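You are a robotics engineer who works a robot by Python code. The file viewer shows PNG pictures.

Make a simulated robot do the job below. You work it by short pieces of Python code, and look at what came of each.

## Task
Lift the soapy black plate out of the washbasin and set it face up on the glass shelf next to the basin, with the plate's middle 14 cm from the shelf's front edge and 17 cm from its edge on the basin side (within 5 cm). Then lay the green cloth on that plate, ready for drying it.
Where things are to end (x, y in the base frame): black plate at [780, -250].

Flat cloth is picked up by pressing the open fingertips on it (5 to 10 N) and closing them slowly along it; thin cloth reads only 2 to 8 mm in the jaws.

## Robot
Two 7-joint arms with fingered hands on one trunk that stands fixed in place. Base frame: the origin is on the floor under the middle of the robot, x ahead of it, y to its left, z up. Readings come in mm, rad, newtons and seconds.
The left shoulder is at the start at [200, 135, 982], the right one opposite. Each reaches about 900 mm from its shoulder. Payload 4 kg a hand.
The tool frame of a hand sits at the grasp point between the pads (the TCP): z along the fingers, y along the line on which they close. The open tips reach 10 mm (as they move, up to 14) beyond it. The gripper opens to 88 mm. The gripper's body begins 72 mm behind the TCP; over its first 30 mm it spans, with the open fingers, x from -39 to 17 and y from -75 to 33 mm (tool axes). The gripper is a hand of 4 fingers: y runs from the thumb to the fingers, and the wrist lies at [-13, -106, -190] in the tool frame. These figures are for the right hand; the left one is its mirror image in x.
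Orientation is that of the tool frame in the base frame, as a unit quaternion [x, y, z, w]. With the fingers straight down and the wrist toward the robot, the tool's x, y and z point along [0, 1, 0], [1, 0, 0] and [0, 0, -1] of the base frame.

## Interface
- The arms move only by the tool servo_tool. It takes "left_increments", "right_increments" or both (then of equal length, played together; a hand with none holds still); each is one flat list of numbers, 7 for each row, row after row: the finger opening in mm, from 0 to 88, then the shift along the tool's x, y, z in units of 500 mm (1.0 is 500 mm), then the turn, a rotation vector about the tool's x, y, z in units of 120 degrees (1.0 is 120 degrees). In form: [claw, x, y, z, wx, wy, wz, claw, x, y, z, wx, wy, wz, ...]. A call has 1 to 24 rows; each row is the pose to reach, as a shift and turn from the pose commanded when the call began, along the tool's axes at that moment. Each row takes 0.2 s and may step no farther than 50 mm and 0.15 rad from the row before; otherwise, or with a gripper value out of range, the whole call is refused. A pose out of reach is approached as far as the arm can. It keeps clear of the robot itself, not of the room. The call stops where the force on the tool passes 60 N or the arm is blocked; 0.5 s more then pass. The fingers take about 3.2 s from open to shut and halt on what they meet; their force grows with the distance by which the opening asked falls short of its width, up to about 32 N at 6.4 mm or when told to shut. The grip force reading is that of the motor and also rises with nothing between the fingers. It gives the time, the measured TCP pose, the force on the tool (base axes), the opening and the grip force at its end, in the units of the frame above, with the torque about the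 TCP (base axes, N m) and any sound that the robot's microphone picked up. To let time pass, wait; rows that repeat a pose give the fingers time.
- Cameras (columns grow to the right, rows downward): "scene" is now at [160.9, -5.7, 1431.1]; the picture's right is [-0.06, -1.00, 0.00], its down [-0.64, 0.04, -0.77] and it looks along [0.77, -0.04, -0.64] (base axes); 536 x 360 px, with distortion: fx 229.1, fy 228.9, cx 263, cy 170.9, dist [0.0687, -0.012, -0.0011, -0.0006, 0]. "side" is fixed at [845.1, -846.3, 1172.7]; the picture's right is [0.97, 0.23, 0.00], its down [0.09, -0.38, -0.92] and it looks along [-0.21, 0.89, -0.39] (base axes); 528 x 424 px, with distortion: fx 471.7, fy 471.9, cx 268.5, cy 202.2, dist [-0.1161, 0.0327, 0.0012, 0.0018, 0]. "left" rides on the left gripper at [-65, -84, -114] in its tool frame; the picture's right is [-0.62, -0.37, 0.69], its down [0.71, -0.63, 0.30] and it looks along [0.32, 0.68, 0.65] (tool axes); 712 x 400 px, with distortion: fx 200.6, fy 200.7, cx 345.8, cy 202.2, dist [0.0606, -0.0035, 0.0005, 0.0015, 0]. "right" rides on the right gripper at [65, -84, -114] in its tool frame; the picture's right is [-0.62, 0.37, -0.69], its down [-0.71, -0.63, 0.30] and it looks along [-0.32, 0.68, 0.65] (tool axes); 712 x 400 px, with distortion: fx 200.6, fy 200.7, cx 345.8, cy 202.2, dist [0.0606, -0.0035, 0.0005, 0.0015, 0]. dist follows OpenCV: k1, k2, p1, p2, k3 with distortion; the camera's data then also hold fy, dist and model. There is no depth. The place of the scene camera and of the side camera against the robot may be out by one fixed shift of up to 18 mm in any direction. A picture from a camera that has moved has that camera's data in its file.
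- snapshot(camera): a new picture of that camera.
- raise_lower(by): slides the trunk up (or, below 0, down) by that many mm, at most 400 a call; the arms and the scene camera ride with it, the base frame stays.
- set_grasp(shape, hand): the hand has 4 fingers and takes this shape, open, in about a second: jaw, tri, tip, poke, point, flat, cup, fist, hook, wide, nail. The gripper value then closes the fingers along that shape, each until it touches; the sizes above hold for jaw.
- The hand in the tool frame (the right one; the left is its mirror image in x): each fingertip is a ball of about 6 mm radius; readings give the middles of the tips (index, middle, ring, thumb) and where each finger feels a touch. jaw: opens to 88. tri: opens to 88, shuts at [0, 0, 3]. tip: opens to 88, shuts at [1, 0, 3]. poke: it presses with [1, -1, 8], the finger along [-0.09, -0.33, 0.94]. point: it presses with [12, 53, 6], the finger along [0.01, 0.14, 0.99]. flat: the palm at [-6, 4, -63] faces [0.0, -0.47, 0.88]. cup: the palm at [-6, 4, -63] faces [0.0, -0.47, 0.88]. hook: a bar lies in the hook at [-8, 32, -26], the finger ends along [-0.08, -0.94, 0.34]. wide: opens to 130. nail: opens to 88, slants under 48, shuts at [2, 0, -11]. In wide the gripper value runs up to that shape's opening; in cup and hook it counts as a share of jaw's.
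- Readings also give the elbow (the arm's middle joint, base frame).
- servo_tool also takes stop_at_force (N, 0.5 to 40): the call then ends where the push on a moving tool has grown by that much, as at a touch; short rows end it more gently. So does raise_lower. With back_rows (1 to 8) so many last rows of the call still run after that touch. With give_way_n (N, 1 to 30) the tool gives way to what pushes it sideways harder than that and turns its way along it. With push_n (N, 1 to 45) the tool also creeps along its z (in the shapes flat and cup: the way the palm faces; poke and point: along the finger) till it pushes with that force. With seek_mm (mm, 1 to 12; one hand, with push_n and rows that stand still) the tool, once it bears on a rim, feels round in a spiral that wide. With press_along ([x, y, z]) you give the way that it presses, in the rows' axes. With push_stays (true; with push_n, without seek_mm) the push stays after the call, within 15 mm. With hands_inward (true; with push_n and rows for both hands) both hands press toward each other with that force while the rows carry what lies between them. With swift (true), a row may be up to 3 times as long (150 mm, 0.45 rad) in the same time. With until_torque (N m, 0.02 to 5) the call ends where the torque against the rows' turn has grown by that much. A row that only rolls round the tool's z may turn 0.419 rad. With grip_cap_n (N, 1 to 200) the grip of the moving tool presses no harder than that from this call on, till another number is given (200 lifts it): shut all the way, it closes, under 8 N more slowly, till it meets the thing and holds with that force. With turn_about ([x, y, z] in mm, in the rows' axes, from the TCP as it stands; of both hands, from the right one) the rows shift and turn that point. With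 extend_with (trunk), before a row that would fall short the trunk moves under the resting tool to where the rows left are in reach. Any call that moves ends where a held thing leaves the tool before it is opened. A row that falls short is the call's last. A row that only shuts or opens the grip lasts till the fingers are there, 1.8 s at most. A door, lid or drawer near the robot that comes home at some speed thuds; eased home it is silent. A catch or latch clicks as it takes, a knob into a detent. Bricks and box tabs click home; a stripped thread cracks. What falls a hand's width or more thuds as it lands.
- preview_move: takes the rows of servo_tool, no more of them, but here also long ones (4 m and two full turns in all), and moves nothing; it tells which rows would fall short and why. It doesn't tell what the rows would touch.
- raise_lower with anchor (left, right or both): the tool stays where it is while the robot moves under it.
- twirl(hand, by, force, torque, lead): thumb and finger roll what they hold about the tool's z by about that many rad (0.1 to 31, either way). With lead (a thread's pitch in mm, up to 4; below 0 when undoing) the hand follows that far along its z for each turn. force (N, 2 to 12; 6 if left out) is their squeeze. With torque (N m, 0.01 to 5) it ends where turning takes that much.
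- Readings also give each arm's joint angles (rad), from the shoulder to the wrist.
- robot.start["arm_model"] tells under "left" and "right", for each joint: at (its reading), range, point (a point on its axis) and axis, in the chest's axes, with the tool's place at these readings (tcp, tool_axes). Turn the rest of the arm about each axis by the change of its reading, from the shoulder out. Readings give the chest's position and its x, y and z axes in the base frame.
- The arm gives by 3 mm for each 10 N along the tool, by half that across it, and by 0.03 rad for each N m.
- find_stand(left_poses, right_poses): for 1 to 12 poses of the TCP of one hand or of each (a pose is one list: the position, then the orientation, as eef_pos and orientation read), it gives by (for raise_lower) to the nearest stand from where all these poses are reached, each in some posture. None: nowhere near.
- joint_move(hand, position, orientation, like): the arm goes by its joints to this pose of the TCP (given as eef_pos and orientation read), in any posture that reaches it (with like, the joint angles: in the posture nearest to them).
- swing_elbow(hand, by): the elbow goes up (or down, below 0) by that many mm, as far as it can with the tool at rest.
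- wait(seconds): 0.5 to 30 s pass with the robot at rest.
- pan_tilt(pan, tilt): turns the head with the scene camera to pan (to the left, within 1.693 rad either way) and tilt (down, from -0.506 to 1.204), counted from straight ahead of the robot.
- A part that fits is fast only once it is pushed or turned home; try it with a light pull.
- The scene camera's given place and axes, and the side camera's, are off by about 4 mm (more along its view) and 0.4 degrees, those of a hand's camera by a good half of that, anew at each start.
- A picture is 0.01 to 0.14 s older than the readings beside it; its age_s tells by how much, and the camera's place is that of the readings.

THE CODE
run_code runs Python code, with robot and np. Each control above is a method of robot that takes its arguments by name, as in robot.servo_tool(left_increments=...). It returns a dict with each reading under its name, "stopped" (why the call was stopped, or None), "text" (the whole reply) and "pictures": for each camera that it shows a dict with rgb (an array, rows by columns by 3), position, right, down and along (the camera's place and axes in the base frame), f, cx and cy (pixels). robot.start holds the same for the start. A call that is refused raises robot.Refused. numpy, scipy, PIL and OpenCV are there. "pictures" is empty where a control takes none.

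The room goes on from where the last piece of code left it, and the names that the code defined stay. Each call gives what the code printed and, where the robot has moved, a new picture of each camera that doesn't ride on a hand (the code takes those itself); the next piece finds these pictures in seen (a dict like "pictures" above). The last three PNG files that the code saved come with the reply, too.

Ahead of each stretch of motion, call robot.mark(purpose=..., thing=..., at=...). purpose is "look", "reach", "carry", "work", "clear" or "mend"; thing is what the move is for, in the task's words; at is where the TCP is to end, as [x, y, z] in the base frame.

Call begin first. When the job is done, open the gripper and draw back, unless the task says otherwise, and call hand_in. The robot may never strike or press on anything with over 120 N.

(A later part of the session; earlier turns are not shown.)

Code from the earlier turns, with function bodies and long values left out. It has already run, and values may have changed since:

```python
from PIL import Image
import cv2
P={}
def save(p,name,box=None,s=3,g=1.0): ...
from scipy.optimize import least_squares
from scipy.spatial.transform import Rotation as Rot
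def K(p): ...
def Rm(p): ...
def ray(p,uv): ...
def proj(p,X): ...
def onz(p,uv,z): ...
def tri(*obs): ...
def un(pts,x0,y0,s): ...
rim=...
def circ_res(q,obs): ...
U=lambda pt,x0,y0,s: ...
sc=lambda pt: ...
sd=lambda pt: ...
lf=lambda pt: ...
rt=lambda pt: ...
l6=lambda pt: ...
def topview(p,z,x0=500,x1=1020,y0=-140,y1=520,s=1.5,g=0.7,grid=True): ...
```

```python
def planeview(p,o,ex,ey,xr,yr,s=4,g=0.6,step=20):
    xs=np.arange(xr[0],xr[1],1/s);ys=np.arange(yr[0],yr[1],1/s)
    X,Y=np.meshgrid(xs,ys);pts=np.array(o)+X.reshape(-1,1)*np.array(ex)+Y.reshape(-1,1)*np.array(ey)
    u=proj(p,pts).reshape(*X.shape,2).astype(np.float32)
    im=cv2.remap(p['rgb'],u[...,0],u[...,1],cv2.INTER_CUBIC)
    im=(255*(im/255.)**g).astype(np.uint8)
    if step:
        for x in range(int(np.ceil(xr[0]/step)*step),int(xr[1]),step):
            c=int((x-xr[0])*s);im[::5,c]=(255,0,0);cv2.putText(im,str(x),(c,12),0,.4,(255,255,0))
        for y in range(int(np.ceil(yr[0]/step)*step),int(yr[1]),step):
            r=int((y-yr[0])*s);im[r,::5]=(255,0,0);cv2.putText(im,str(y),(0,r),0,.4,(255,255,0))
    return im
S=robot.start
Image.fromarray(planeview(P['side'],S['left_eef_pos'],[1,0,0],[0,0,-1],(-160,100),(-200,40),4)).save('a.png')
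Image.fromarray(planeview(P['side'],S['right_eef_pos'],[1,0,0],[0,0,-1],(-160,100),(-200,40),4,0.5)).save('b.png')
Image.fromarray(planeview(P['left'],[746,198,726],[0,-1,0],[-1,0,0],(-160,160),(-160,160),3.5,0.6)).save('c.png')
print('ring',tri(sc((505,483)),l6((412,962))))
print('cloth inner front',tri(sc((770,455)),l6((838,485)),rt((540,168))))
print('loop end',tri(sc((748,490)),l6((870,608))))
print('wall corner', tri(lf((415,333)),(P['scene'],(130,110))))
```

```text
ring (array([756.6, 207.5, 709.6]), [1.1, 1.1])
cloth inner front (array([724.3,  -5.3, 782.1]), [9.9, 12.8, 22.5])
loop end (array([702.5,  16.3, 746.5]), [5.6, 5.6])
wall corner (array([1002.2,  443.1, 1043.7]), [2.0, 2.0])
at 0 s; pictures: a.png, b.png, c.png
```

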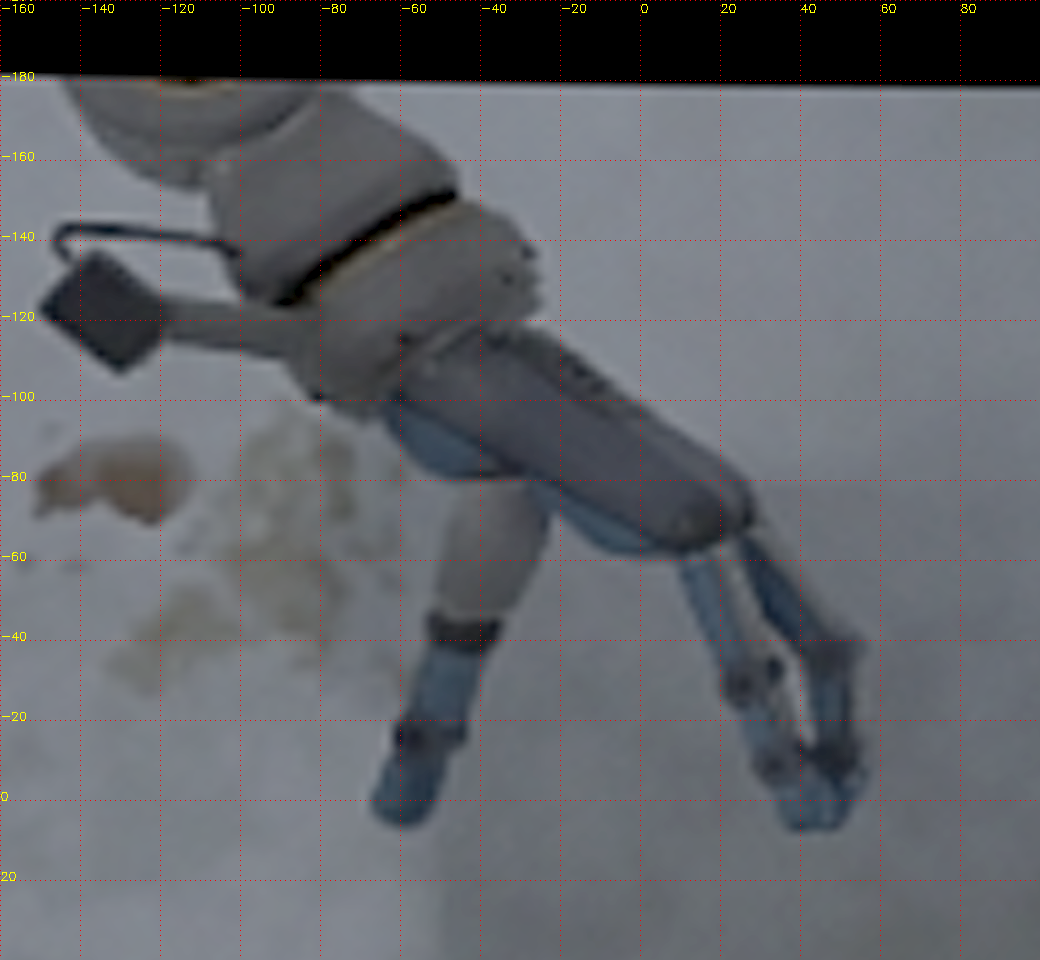

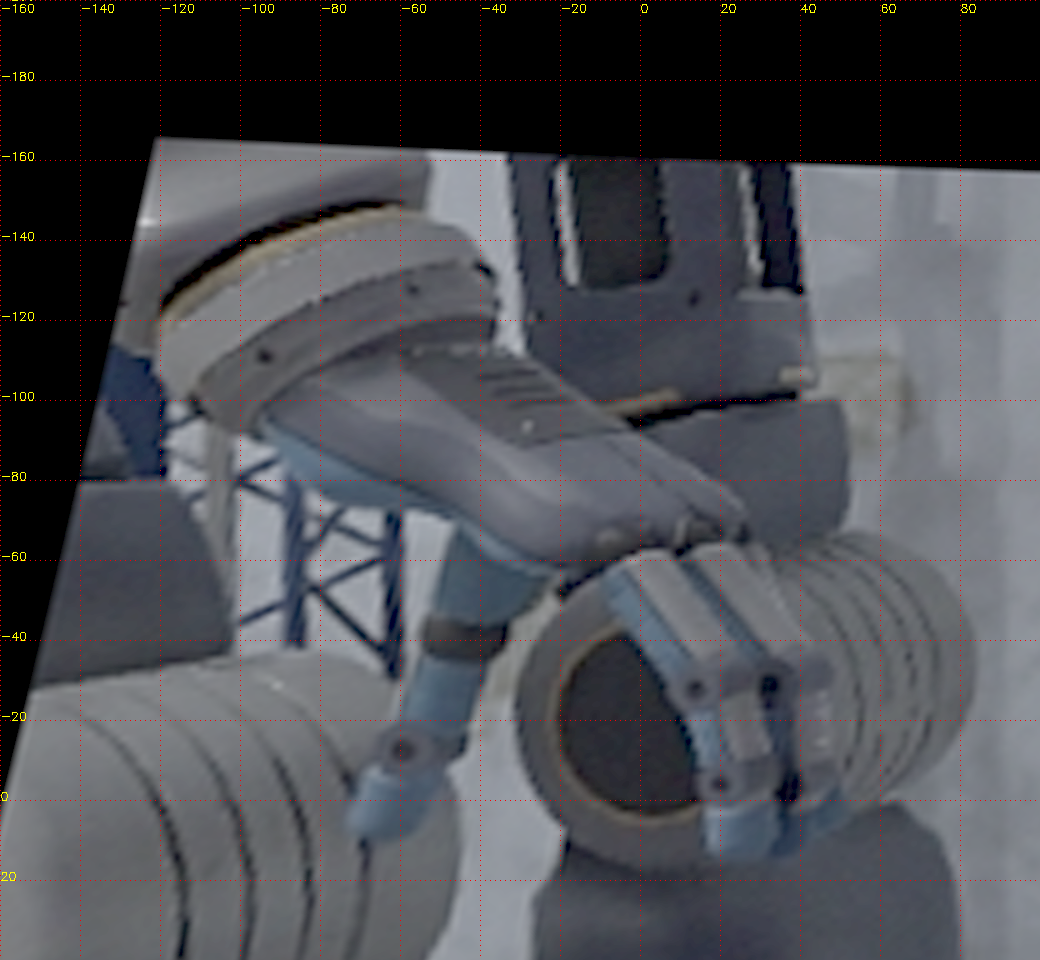

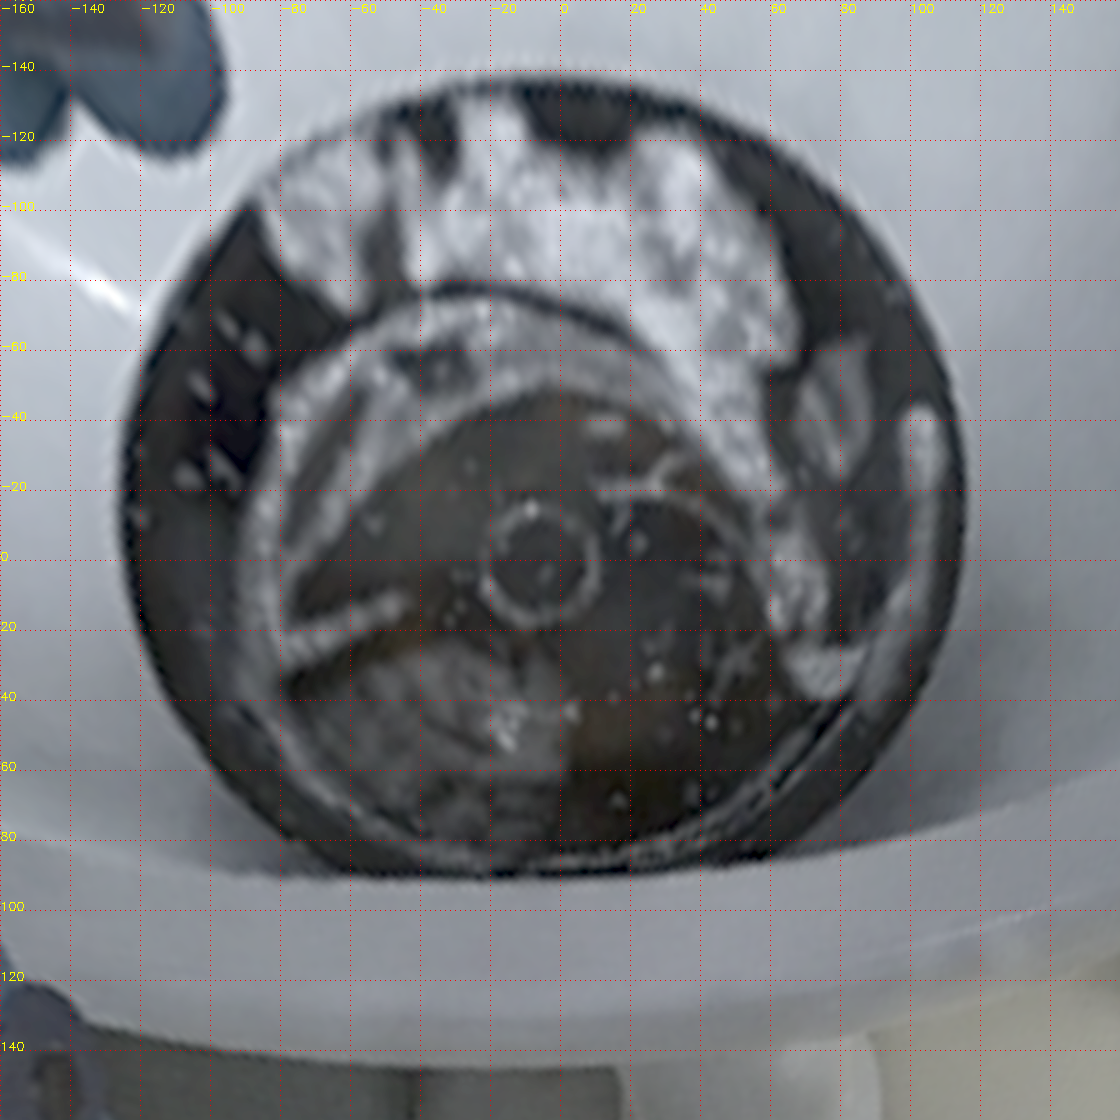

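```python
from scipy.spatial.transform import Slerp
print('floor corner',onz(P['scene'],(181,257),0), onz(P['right'],U((298,178),0,0,2),0))
def handR(out_az,theta):
    a=np.radians(out_az);t=np.radians(theta)
    u=np.array([np.cos(a),np.sin(a),0]);k=np.array([0,0,1.])
    z=-u*np.cos(t)-k*np.sin(t); y=u*np.sin(t)-k*np.cos(t)
    return Rot.from_matrix(np.array([np.cross(y,z),y,z]).T)
def pair(c,r,yaw,theta,fw=4):
    out={}
    f=np.array([np.cos(np.radians(yaw)),np.sin(np.radians(yaw)),0])
    for h,a in (('left',90+yaw),('right',-90+yaw)):
        u=np.array([np.cos(np.radians(a)),np.sin(np.radians(a)),0])
        out[h]=(np.array(c,float)+r*u+fw*f,handR(a,theta))
    return out
last=robot.start
def meas(h,r=None):
    r=r or last
    return np.array(r[h+'_eef_pos'],float),Rot.from_quat(r[h+'_orientation'])
cmd={h:meas(h) for h in('left','right')}
def rows(h,poses,gaps,base=None):
    p0,R0=base or cmd[h];out=[]
    for (p,R),g in zip(poses,gaps):
        out+= [float(g)]+list(R0.inv().apply(p-p0)/500)+list((R0.inv()*R).as_rotvec()/np.radians(120))
    return [float(v) for v in out]
keys=[pair((746,198,840),115,0,55),pair((746,198,733),102,0,52),pair((680,100,890),102,5,52),pair((740,-200,880),102,15,52),pair((782,-255,768),102,20,52)]
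pl=lambda pr:[float(v) for v in list(pr[0])+list(pr[1].as_quat())]
print(robot.find_stand(left_poses=[pl(k['left']) for k in keys],right_poses=[pl(k['right']) for k in keys])['text'])
r=robot.preview_move(left_increments=rows('left',[k['left'] for k in keys],[30]*5),right_increments=rows('right',[k['right'] for k in keys],[30]*5))
print(r['text'])
AM=robot.start['arm_model']
def fk(h,q,chest=np.array([201.5,-0.6,981.8])):
    m=AM[h];R=np.eye(3);t=np.zeros(3);pts=[]
    for i in range(7):
        a=np.array(m['axis'][i]);a/=np.linalg.norm(a);p=np.array(m['point'][i])
        pts.append(R@p+t+chest)
        Ri=Rot.from_rotvec(a*(q[i]-m['at'][i])).as_matrix()
        t=t+R@(p-Ri@p);R=R@Ri
    return R@np.array(m['tcp'])+t+chest,Rot.from_matrix(R@np.array(m['tool_axes']).T),np.array(pts)
def ik(h,pose,q0,chest=np.array([201.5,-0.6,981.8])):
    lo,hi=np.array(AM[h]['range']).T
    def f(q):
        p,R,_=fk(h,q,chest);return np.r_[p-pose[0],200*(R*pose[1].inv()).as_rotvec(),2*(q-q0)]
    s=least_squares(f,np.clip(q0,lo+1e-4,hi-1e-4),bounds=(lo,hi));return s.x,np.linalg.norm(s.fun[:6])
def interp(a,b,s): return (a[0]+(b[0]-a[0])*s, a[1]*Rot.from_rotvec((a[1].inv()*b[1]).as_rotvec()*s))
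for h in('left','right'):
    q=np.array(AM[h]['at']);prev=cmd[h]
    for k in keys:
        for s in np.linspace(.1,1,10): q,e=ik(h,interp(prev,k[h],s),q)
        prev=k[h];pts=fk(h,q)[2]
        print(h,q.round(2),round(e,1),'elbow',pts[3].round(),'wrist',pts[5].round())
```

```text
floor corner [1009.37794088  490.94119114    0.        ] [995.45700681 471.98847682   0.        ]
by: None
every row is in reach
left fingertips at the last pose, as now bent (base frame): [[743.0, -120.0, 737.0], [730.0, -124.0, 735.0], [716.0, -127.0, 738.0], [765.0, -194.0, 798.0]]
right fingertips at the last pose, as now bent (base frame): [[839.0, -383.0, 738.0], [826.0, -388.0, 737.0], [813.0, -394.0, 739.0], [807.0, -312.0, 800.0]]
left [ 0.13  0.84 -0.38  1.35  0.3   0.99  1.01] 0.0 elbow [ 488.  187. 1196.] wrist [ 737.  335. 1056.]
left [ 0.18  1.01 -0.3   1.37  0.37  0.82  0.97] 0.0 elbow [ 518.  202. 1143.] wrist [737. 333. 948.]
left [-0.1   0.52 -0.42  1.79  0.28  0.9   1.21] 0.0 elbow [ 410.  129. 1278.] wrist [ 660.  234. 1105.]
left [-0.65  0.7  -0.4   1.5   0.32  1.    2.  ] 0.0 elbow [ 414.  -10. 1237.] wrist [ 697.  -71. 1095.]
left [-0.67  1.   -0.36  1.28  0.4   0.92  2.14] 0.0 elbow [ 462.  -54. 1148.] wrist [ 728. -131.  983.]
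right [-0.03  0.88  0.55  1.36 -0.52  1.07  2.25] 0.0 elbow [ 497. -107. 1189.] wrist [ 737.   61. 1056.]
right [-0.06  1.05  0.51  1.37 -0.57  0.85  2.29] 0.0 elbow [ 529.  -98. 1132.] wrist [737.  63. 948.]
right [ 0.27  0.64  0.67  1.69 -0.44  0.97  2.05] 0.0 elbow [ 436. -176. 1255.] wrist [ 683.  -36. 1105.]
right [ 0.66  0.93  0.65  1.16 -0.52  1.23  1.28] 0.0 elbow [ 456. -305. 1175.] wrist [ 767. -333. 1095.]
right [ 0.56  1.32  0.61  0.65 -0.6   1.29  1.03] 0.0 elbow [ 514. -306. 1044.] wrist [ 820. -385.  983.]
at 0 s; pictures: scene, side
```

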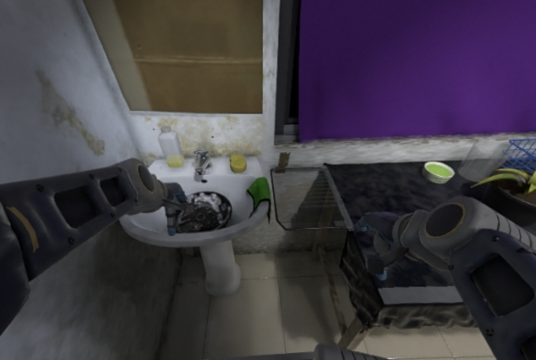

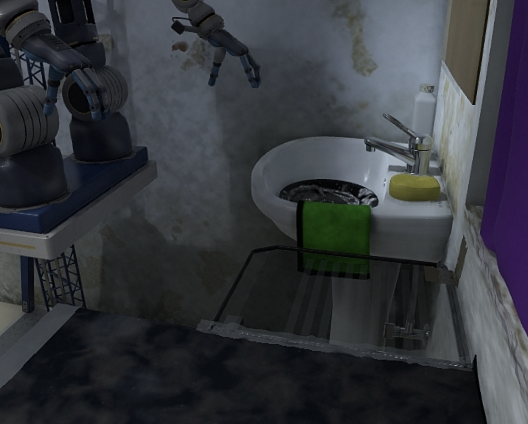

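```python
for k in keys+[pair((778,-255,768),102,10,52),pair((778,-255,768),102,0,52),pair((778,-255,790),130,15,58)]:
    print(robot.find_stand(left_poses=[pl(k['left'])])['text'],robot.find_stand(right_poses=[pl(k['right'])])['text'],robot.find_stand(left_poses=[pl(k['left'])],right_poses=[pl(k['right'])])['text'])
```

```text
by: 0.0 by: 0.0 by: 100.0
by: 0.0 by: 0.0 by: 0.0
by: 0.0 by: 0.0 by: 0.0
by: 0.0 by: 100.0 by: 100.0
by: 0.0 by: None by: None
by: 0.0 by: 0.0 by: 0.0
by: 0.0 by: 0.0 by: 0.0
by: 0.0 by: None by: None
at 0 s; pictures: scene, side
```

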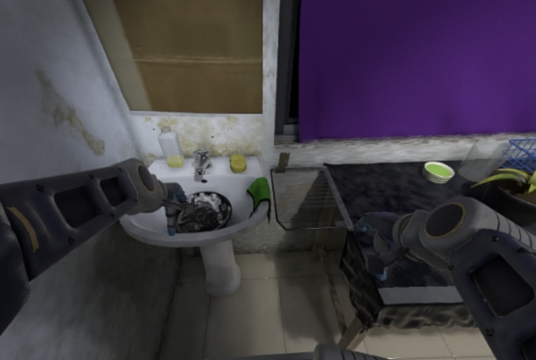

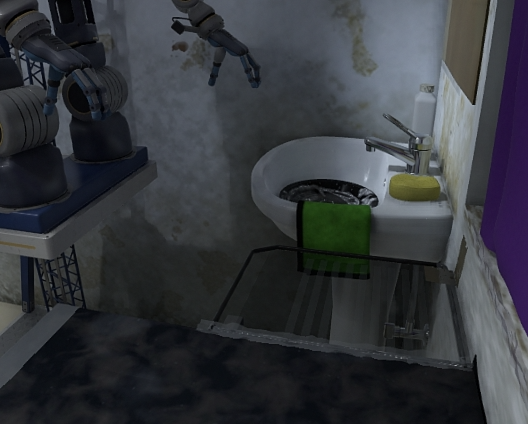

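```python
from scipy.interpolate import CubicSpline, PchipInterpolator
def spath(way,n,ts=None,ease=True):
    """way: list of (p,R) incl. the start; n poses along a smooth curve"""
    ps=np.array([w[0] for w in way]);R0=way[0][1]
    rv=np.array([(R0.inv()*w[1]).as_rotvec() for w in way])
    if ts is None:
        d=np.maximum(np.linalg.norm(np.diff(ps,axis=0),axis=1),250*np.linalg.norm(np.diff(rv,axis=0),axis=1))+1e-6
        ts=np.r_[0,np.cumsum(d)]/d.sum()
    s=np.arange(1,n+1)/n
    if ease: s=0.4*s+0.6*(0.5-0.5*np.cos(np.pi*s))
    fp=PchipInterpolator(ts,ps);fr=PchipInterpolator(ts,rv)
    return [(fp(t),R0*Rot.from_rotvec(fr(t))) for t in s]
def steps(h,poses):
    a=[cmd[h]]+poses
    return round(max(np.linalg.norm(y[0]-x[0]) for x,y in zip(a,a[1:])),1),round(max((x[1].inv()*y[1]).magnitude() for x,y in zip(a,a[1:])),3)
def go(left=None,right=None,gl=None,gr=None,preview=False,**kw):
    global last
    a={}
    for h,ps,g in(('left',left,gl),('right',right,gr)):
        if ps is not None:
            g=[g]*len(ps) if np.isscalar(g) else g
            a[h+'_increments']=rows(h,ps,g)
    if preview:
        print([steps(h,ps) for h,ps in(('left',left),('right',right)) if ps is not None]);r=robot.preview_move(**a);print(r['text']);return r
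    r=robot.servo_tool(**a,**kw);last=r
    for h,ps in(('left',left),('right',right)):
        if ps is not None: cmd[h]=meas(h) if (r['stopped'] or 'push_n' in kw or 'give_way_n' in kw) else ps[-1]
    print(r['text']);return r
def snap(c):
    return robot.snapshot(camera=c)['pictures'][c]
hov=pair((746,198,810),118,0,60)
L=spath([cmd['left'],(np.array([715,300,890.]),interp(cmd['left'],hov['left'],.85)[1]),hov['left']],17,ts=[0,.8,1])
R_=spath([cmd['right'],(np.array([710,55,895.]),interp(cmd['right'],hov['right'],.85)[1]),hov['right']],17,ts=[0,.8,1])
r=go(L,R_,30,30,preview=True)
if 'every row is in reach' in r['text']:
    robot.mark(purpose='reach',thing='black plate',at=[float(v) for v in hov['right'][0]])
    g=np.linspace(85,30,17)
    go(L,R_,g,g)
    P2={c:snap(c) for c in('left','right','scene','side')}
    save(P2['left'],'a.png',None,2,0.7);save(P2['right'],'b.png',None,2,0.7);save(P2['scene'],'c.png',(100,120,400,300),5,0.7)
```

```text
[(np.float64(25.2), 0.134), (np.float64(43.1), 0.134)]
every row is in reach
left fingertips at the last pose, as now bent (base frame): [[755.0, 359.0, 785.0], [741.0, 359.0, 784.0], [727.0, 361.0, 786.0], [750.0, 273.0, 835.0]]
right fingertips at the last pose, as now bent (base frame): [[756.0, 39.0, 785.0], [742.0, 38.0, 784.0], [728.0, 37.0, 786.0], [750.0, 124.0, 836.0]]
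clock: 4.7
left_eef_pos: [750.3, 317.1, 810.4]
left_orientation: [0.0, 0.966, -0.259, -0.002]
left_ft_force: [-0.4, -1.2, -1.0]
left_moment: [-0.01, 0.02, -0.04]
left_finger_gap: 31.0
left_grip_force: 0.0
left_shape: jaw
left_fingertips: [[-4.0, 21.5, 2.6], [8.7, 22.3, 2.6], [23.2, 22.3, 0.5], [0.2, -21.8, 2.1]]
left_joint angles: [0.185, 0.853, -0.248, 1.389, 0.091, 0.874, 1.169]
left_elbow: [487.6, 196.6, 1193.8]
right_eef_pos: [749.4, 81.2, 811.3]
right_orientation: [0.966, 0.001, 0.0, -0.259]
right_ft_force: [-0.1, 1.0, -0.9]
right_moment: [-0.01, 0.0, 0.0]
right_finger_gap: 29.9
right_grip_force: 0.0
right_shape: jaw
right_fingertips: [[4.9, 21.1, 4.1], [-9.6, 21.2, 3.0], [-23.6, 22.1, 0.0], [-0.2, -20.1, 2.7]]
right_joint angles: [0.01, 0.974, 0.695, 1.347, -0.75, 1.14, 2.402]
right_elbow: [512.5, -116.3, 1159.8]
left joints allow a turn about the tool's z of: [3.142, -1.047]
right joints allow a turn about the tool's z of: [1.222, -6.283]
trunk travel left (down, up): [-437.0, 333.0]
chest position: [201.3, 1.6, 982.6]
chest axes: [[1.0, 0.0, -0.0019], [0.0, 1.0, -0.0003], [0.0019, 0.0003, 1.0]]
head pan, tilt: [-0.056, 0.696]
at 5 s; pictures: scene, side, a.png, b.png, c.png
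```

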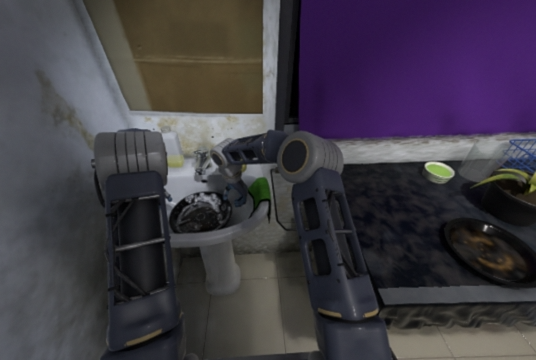

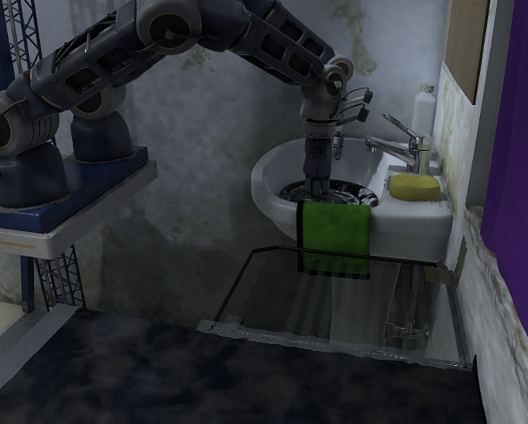

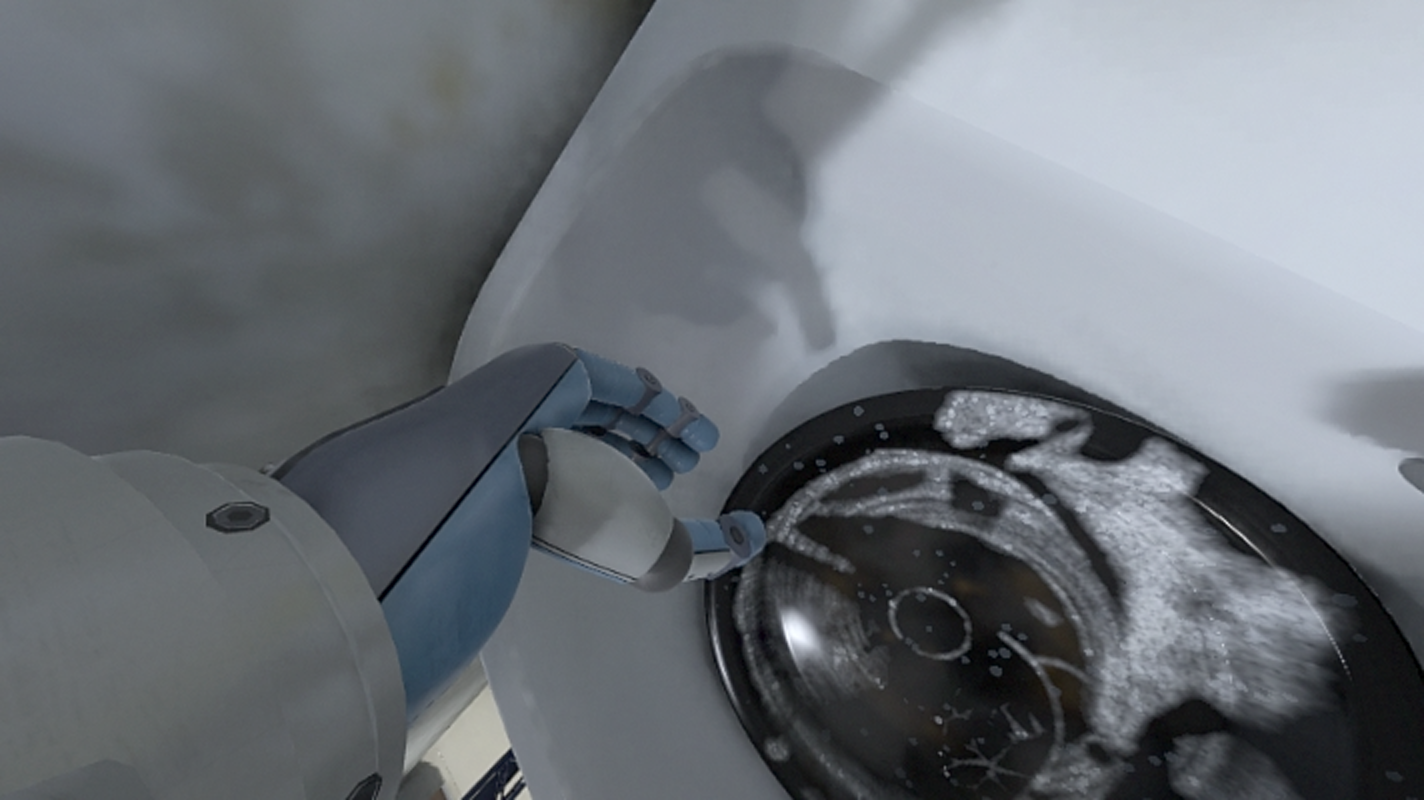

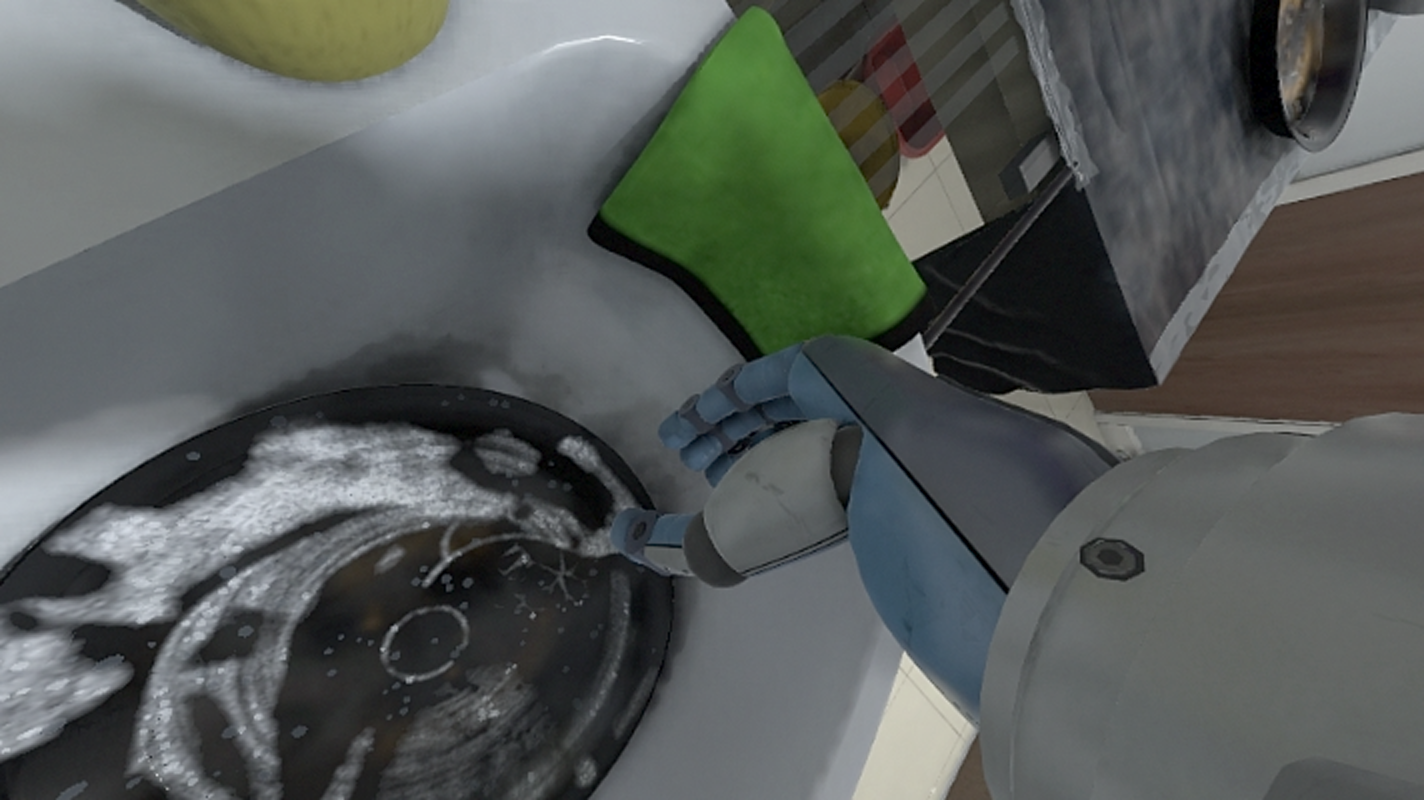

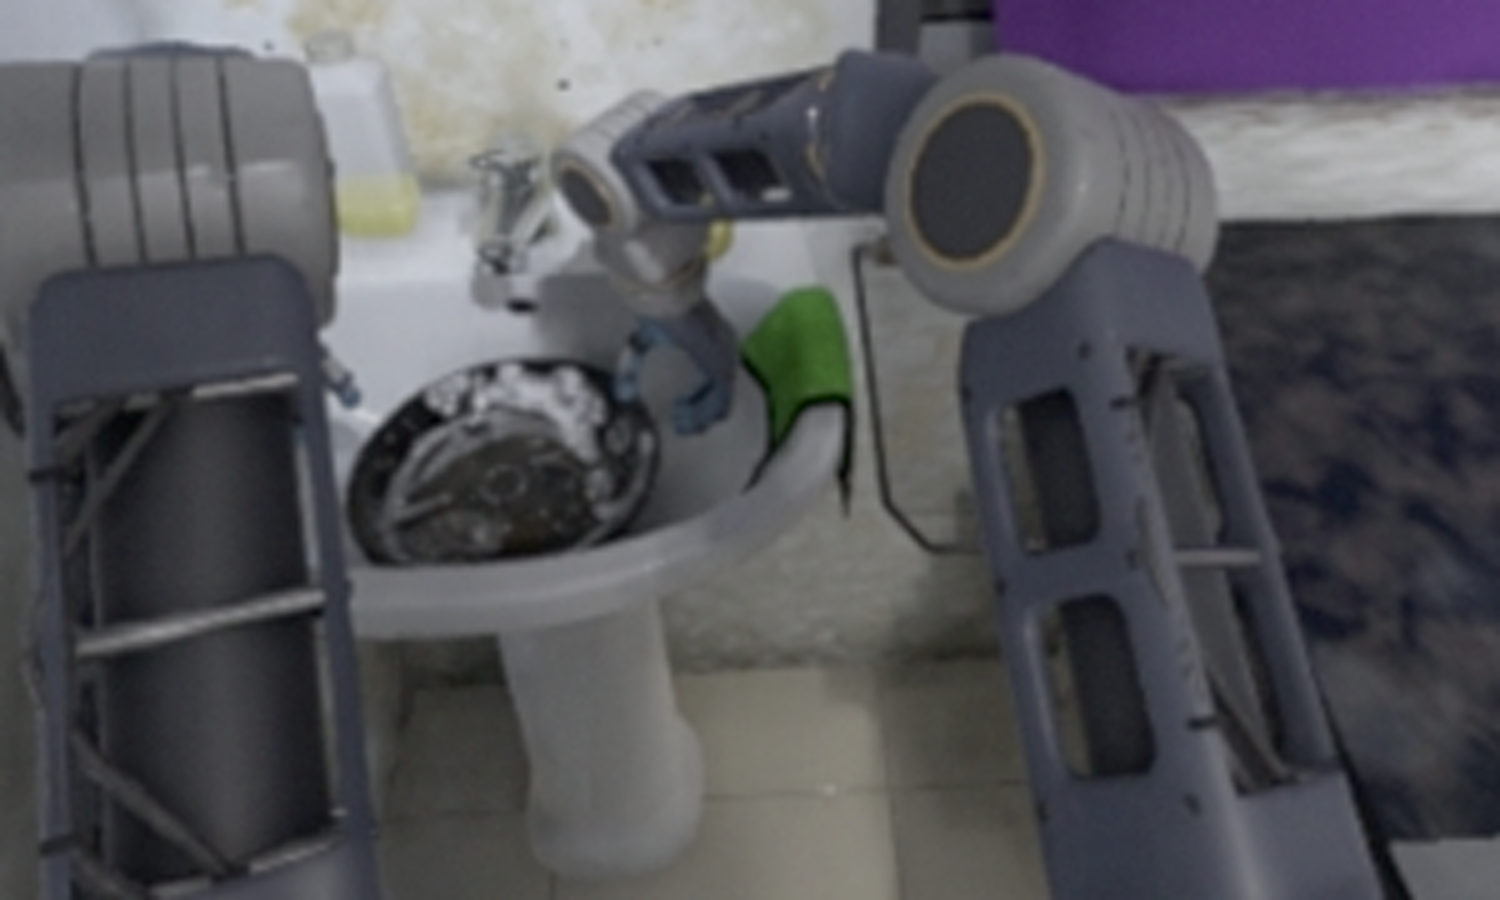

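```python
jac=lambda q,obs:np.array([(circ_res(q+e,obs)-circ_res(q-e,obs))/(2*e.sum()) for e in np.diag([.5,.5,.5,.005,.005,.5])]).T
r2={'left':un([(722,510),(770,447),(850,403),(950,386),(1050,393),(1150,424),(1260,485),(1350,565),(1420,655),(704,600),(718,680),(750,750),(785,798)],0,0,2),
'right':un([(0,572),(80,502),(200,430),(320,391),(420,382),(520,397),(600,442),(655,505),(675,600),(662,675),(625,750),(590,798)],0,0,2)}
for obs in ([(P2[c],r2[c]) for c in r2],[(P2[c],r2[c]) for c in r2]+[(P[c],rim[c]) for c in rim]):
    s=least_squares(circ_res,[746,198,744,0,0,115],args=(obs,),x_scale=[1,1,1,.01,.01,1],jac=jac)
    print(s.x.round(3).tolist(),np.abs(s.fun).mean())
l2=lambda pt:(P2['left'],U(pt,0,0,2)); rr2=lambda pt:(P2['right'],U(pt,0,0,2))
for a,b in [((930,623),(425,643)),((1003,634),(427,585)),((993,765),(563,572)),((777,748),(586,772)),((1043,612),(390,560)),((1279,528),(193,456)),((850,568),(367,733))]:
    X,e=tri(l2(a),rr2(b));print(X,e,'r',np.hypot(X[0]-s.x[0],X[1]-s.x[1]).round(1))
print('cloth corner',tri(rr2((588,234)),l6((551,440))))
# photometric profile
from scipy.ndimage import map_coordinates,gaussian_filter,gaussian_filter1d
G={c:gaussian_filter(P2[c]['rgb'].mean(2),.6) for c in('left','right')}
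t=np.linspace(0,2*np.pi,720,endpoint=False)
s=least_squares(circ_res,[746,198,744,0,0,115],args=([(P2[c],r2[c]) for c in r2],),x_scale=[1,1,1,.01,.01,1],jac=jac)
for r_ in range(20,115,6):
    best=[]
    for z in np.arange(705,755,.5):
        A=[];B=[]
        for dr in(-2,0,2):
            X=np.c_[s.x[0]+(r_+dr)*np.cos(t),s.x[1]+(r_+dr)*np.sin(t),np.full(720,z)]
            ul=proj(P2['left'],X);ur=proj(P2['right'],X)
            ok=(ul[:,1]<398)&(ul[:,0]<710)&(ur[:,1]<398)&(ur[:,0]>1)
            A.append(map_coordinates(G['left'],ul[ok].T[::-1],order=1));B.append(map_coordinates(G['right'],ur[ok].T[::-1],order=1))
        best.append((np.corrcoef(np.concatenate(A),np.concatenate(B))[0,1],z))
    print(r_,np.round(max(best),2))
```

```text
[751.941, 199.292, 745.374, 0.028, -0.088, 115.902] 1.5270373070614658
[750.701, 200.302, 742.829, 0.018, -0.027, 116.923] 1.4686947522788973
[748.  206.4 725.8] [1.5, 1.5] r 6.7
[767.8 187.7 724.3] [0.9, 0.9] r 21.2
[720.4 148.4 722.9] [1.0, 1.0] r 60.1
[644.9 206.4 742.7] [0.6, 0.6] r 106.0
[787.4 187.5 724.6] [1.4, 1.4] r 38.9
[860.4 185.7 741.9] [1.7, 1.7] r 110.7
[737.6 244.8 725.1] [1.4, 1.4] r 46.4
cloth corner (array([840. ,  26.2, 764.7]), [1.1, 1.1])
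20 [2.000e-01 7.295e+02]
26 [3.60e-01 7.23e+02]
32 [4.90e-01 7.27e+02]
38 [4.900e-01 7.265e+02]
44 [3.600e-01 7.335e+02]
50 [7.000e-01 7.255e+02]
56 [  0.86 724.5 ]
62 [  0.8 722. ]
68 [6.70e-01 7.22e+02]
74 [5.500e-01 7.205e+02]
80 [  0.74 735.5 ]
86 [  0.89 728.5 ]
92 [  0.91 731.  ]
98 [  0.8 738. ]
104 [  0.91 739.5 ]
110 [  0.8 740. ]
at 5 s; pictures: none, as the robot has not moved
```

```python
for n,c in zip('ab',['left','right']):
    im=planeview(P2[c],[746,198,744],[0,-1,0],[-1,0,0],(-220,220),(-160,160),3,0.6)
    cv2.circle(im,(660,480),345,(0,255,0),1)
    Image.fromarray(im).save(n+'.png')
print(circ_res(np.array([749,200,744,0,0,115.]),[(P2[c],r2[c]) for c in r2]).round(1))
print(P2['left']['position'],P2['right']['position'])
```

```text
[ -1.1  -1.2  -1.4  -2.1  -3.6  -3.3  -2.1  -0.2  -1.5  -1.4  -2.3  -3.3
  -3.2 -12.2  -9.3  -8.   -6.4  -4.5  -2.7   0.6   0.3   0.6   0.2   0.5
   0.4]
[815.7 302.6 950.2] [815.4  96.4 950.3]
at 5 s; pictures: a.png, b.png
```

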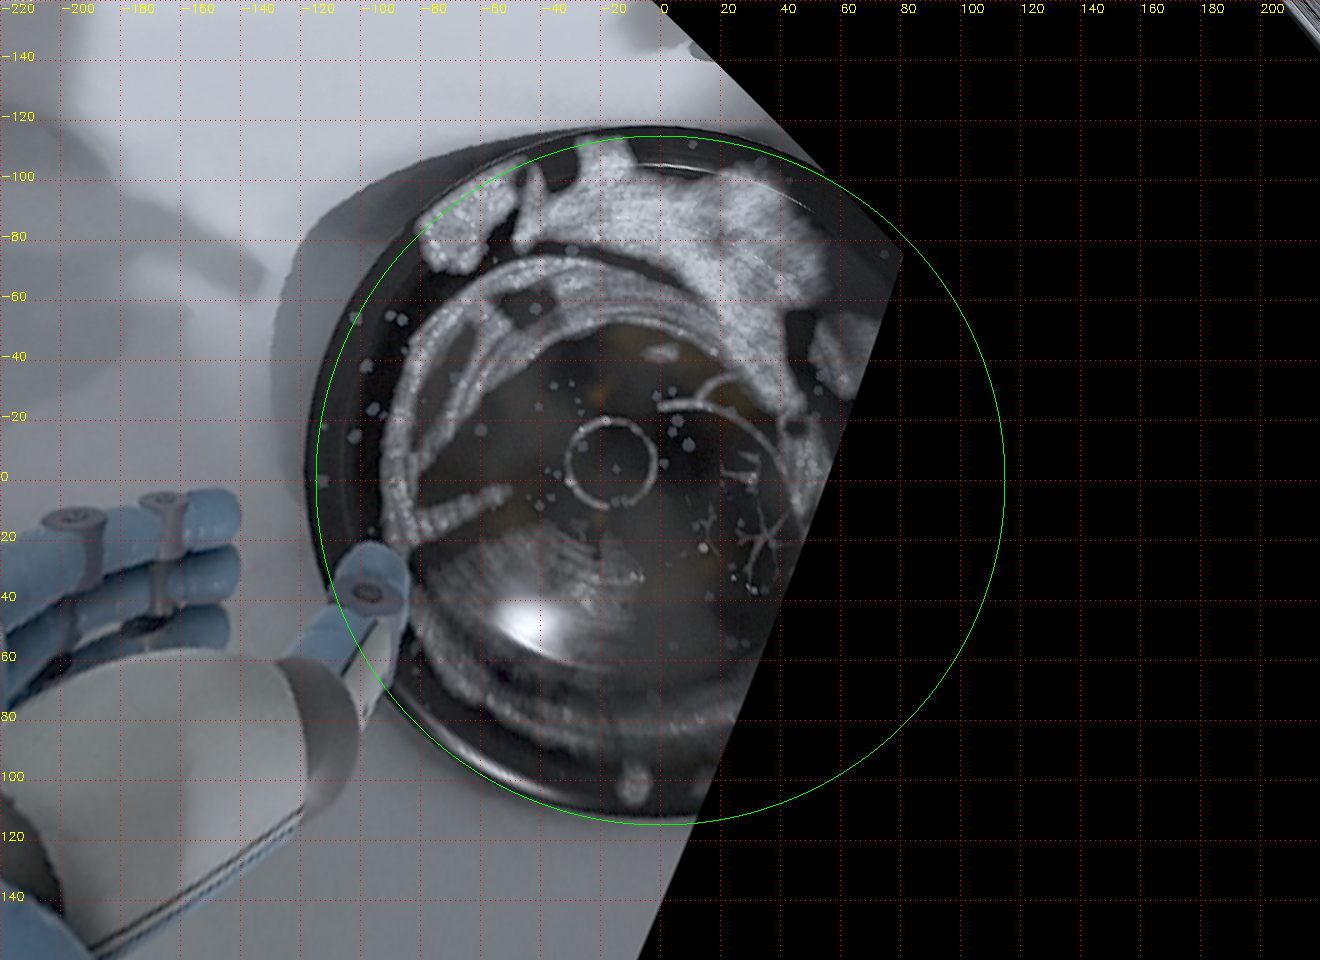

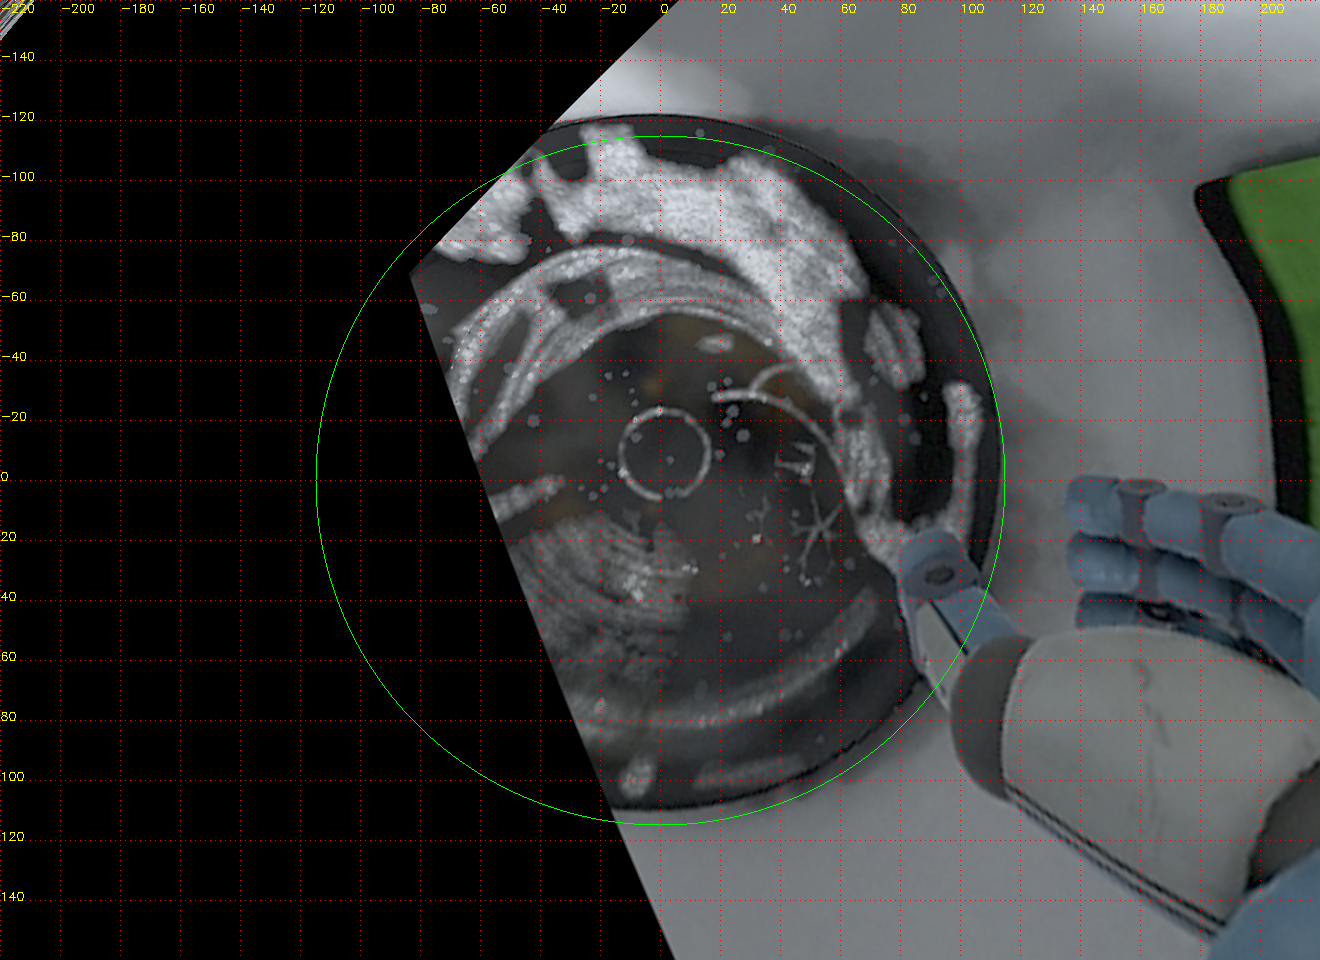

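```python
C=np.array([750,201.])
W=[pair((*C,753),114.5,0,55),pair((*C,741),108,0,53),pair((*C,735),101.5,0,51)]
L=spath([cmd['left']]+[w['left'] for w in W],16,ease=False)
R_=spath([cmd['right']]+[w['right'] for w in W],16,ease=False)
g=[30]*10+[26,26,26,22,22,18]
robot.mark(purpose='reach',thing='black plate',at=[float(v) for v in W[-1]['right'][0]])
go(L,R_,g,g,stop_at_force=8)
P3={c:snap(c) for c in('left','right','scene')}
save(P3['left'],'a.png',(220,120,520,340),4,0.6);save(P3['right'],'b.png',(190,120,490,340),4,0.6);save(P3['scene'],'c.png',(100,120,400,300),5,0.7)
```

```text
clock: 8.5
left_eef_pos: [752.8, 303.6, 736.9]
left_orientation: [0.0, 0.943, -0.333, -0.002]
left_ft_force: [0.6, -2.2, -0.4]
left_moment: [-0.03, -0.03, -0.02]
left_finger_gap: 16.5
left_grip_force: 0.1
left_shape: jaw
left_fingertips: [[-5.3, 9.1, 1.0], [8.2, 11.5, 2.3], [23.1, 12.7, -0.2], [-0.7, -4.1, -1.0]]
left_touch: [[-4.4, 5.4, -1.2], -, -, [-0.6, -0.4, 2.0]]
left_joint angles: [0.288, 0.997, -0.129, 1.347, 0.194, 0.824, 1.079]
left_elbow: [509.5, 230.2, 1148.3]
right_eef_pos: [755.3, 99.9, 736.3]
right_orientation: [0.943, 0.001, -0.002, -0.332]
right_ft_force: [-0.1, 0.1, 0.7]
right_moment: [-0.01, 0.01, 0.0]
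right_finger_gap: 18.6
right_grip_force: 0.1
right_shape: jaw
right_fingertips: [[5.3, 11.9, 2.4], [-9.2, 14.0, 3.3], [-23.6, 12.2, 0.0], [-0.4, -9.1, 0.1]]
right_touch: [-, -, -, [1.2, -3.0, 0.6]]
right_joint angles: [0.04, 1.115, 0.702, 1.356, -0.763, 0.934, 2.393]
right_elbow: [537.1, -125.4, 1117.2]
left joints allow a turn about the tool's z of: [2.967, -1.047]
right joints allow a turn about the tool's z of: [1.396, -0.698]
trunk travel left (down, up): [-437.0, 333.0]
chest position: [202.7, -0.1, 981.2]
chest axes: [[1.0, 0.0, -0.0019], [0.0, 1.0, -0.0003], [0.0019, 0.0003, 1.0]]
head pan, tilt: [-0.056, 0.696]
at 8 s; pictures: scene, side, a.png, b.png, c.png
```

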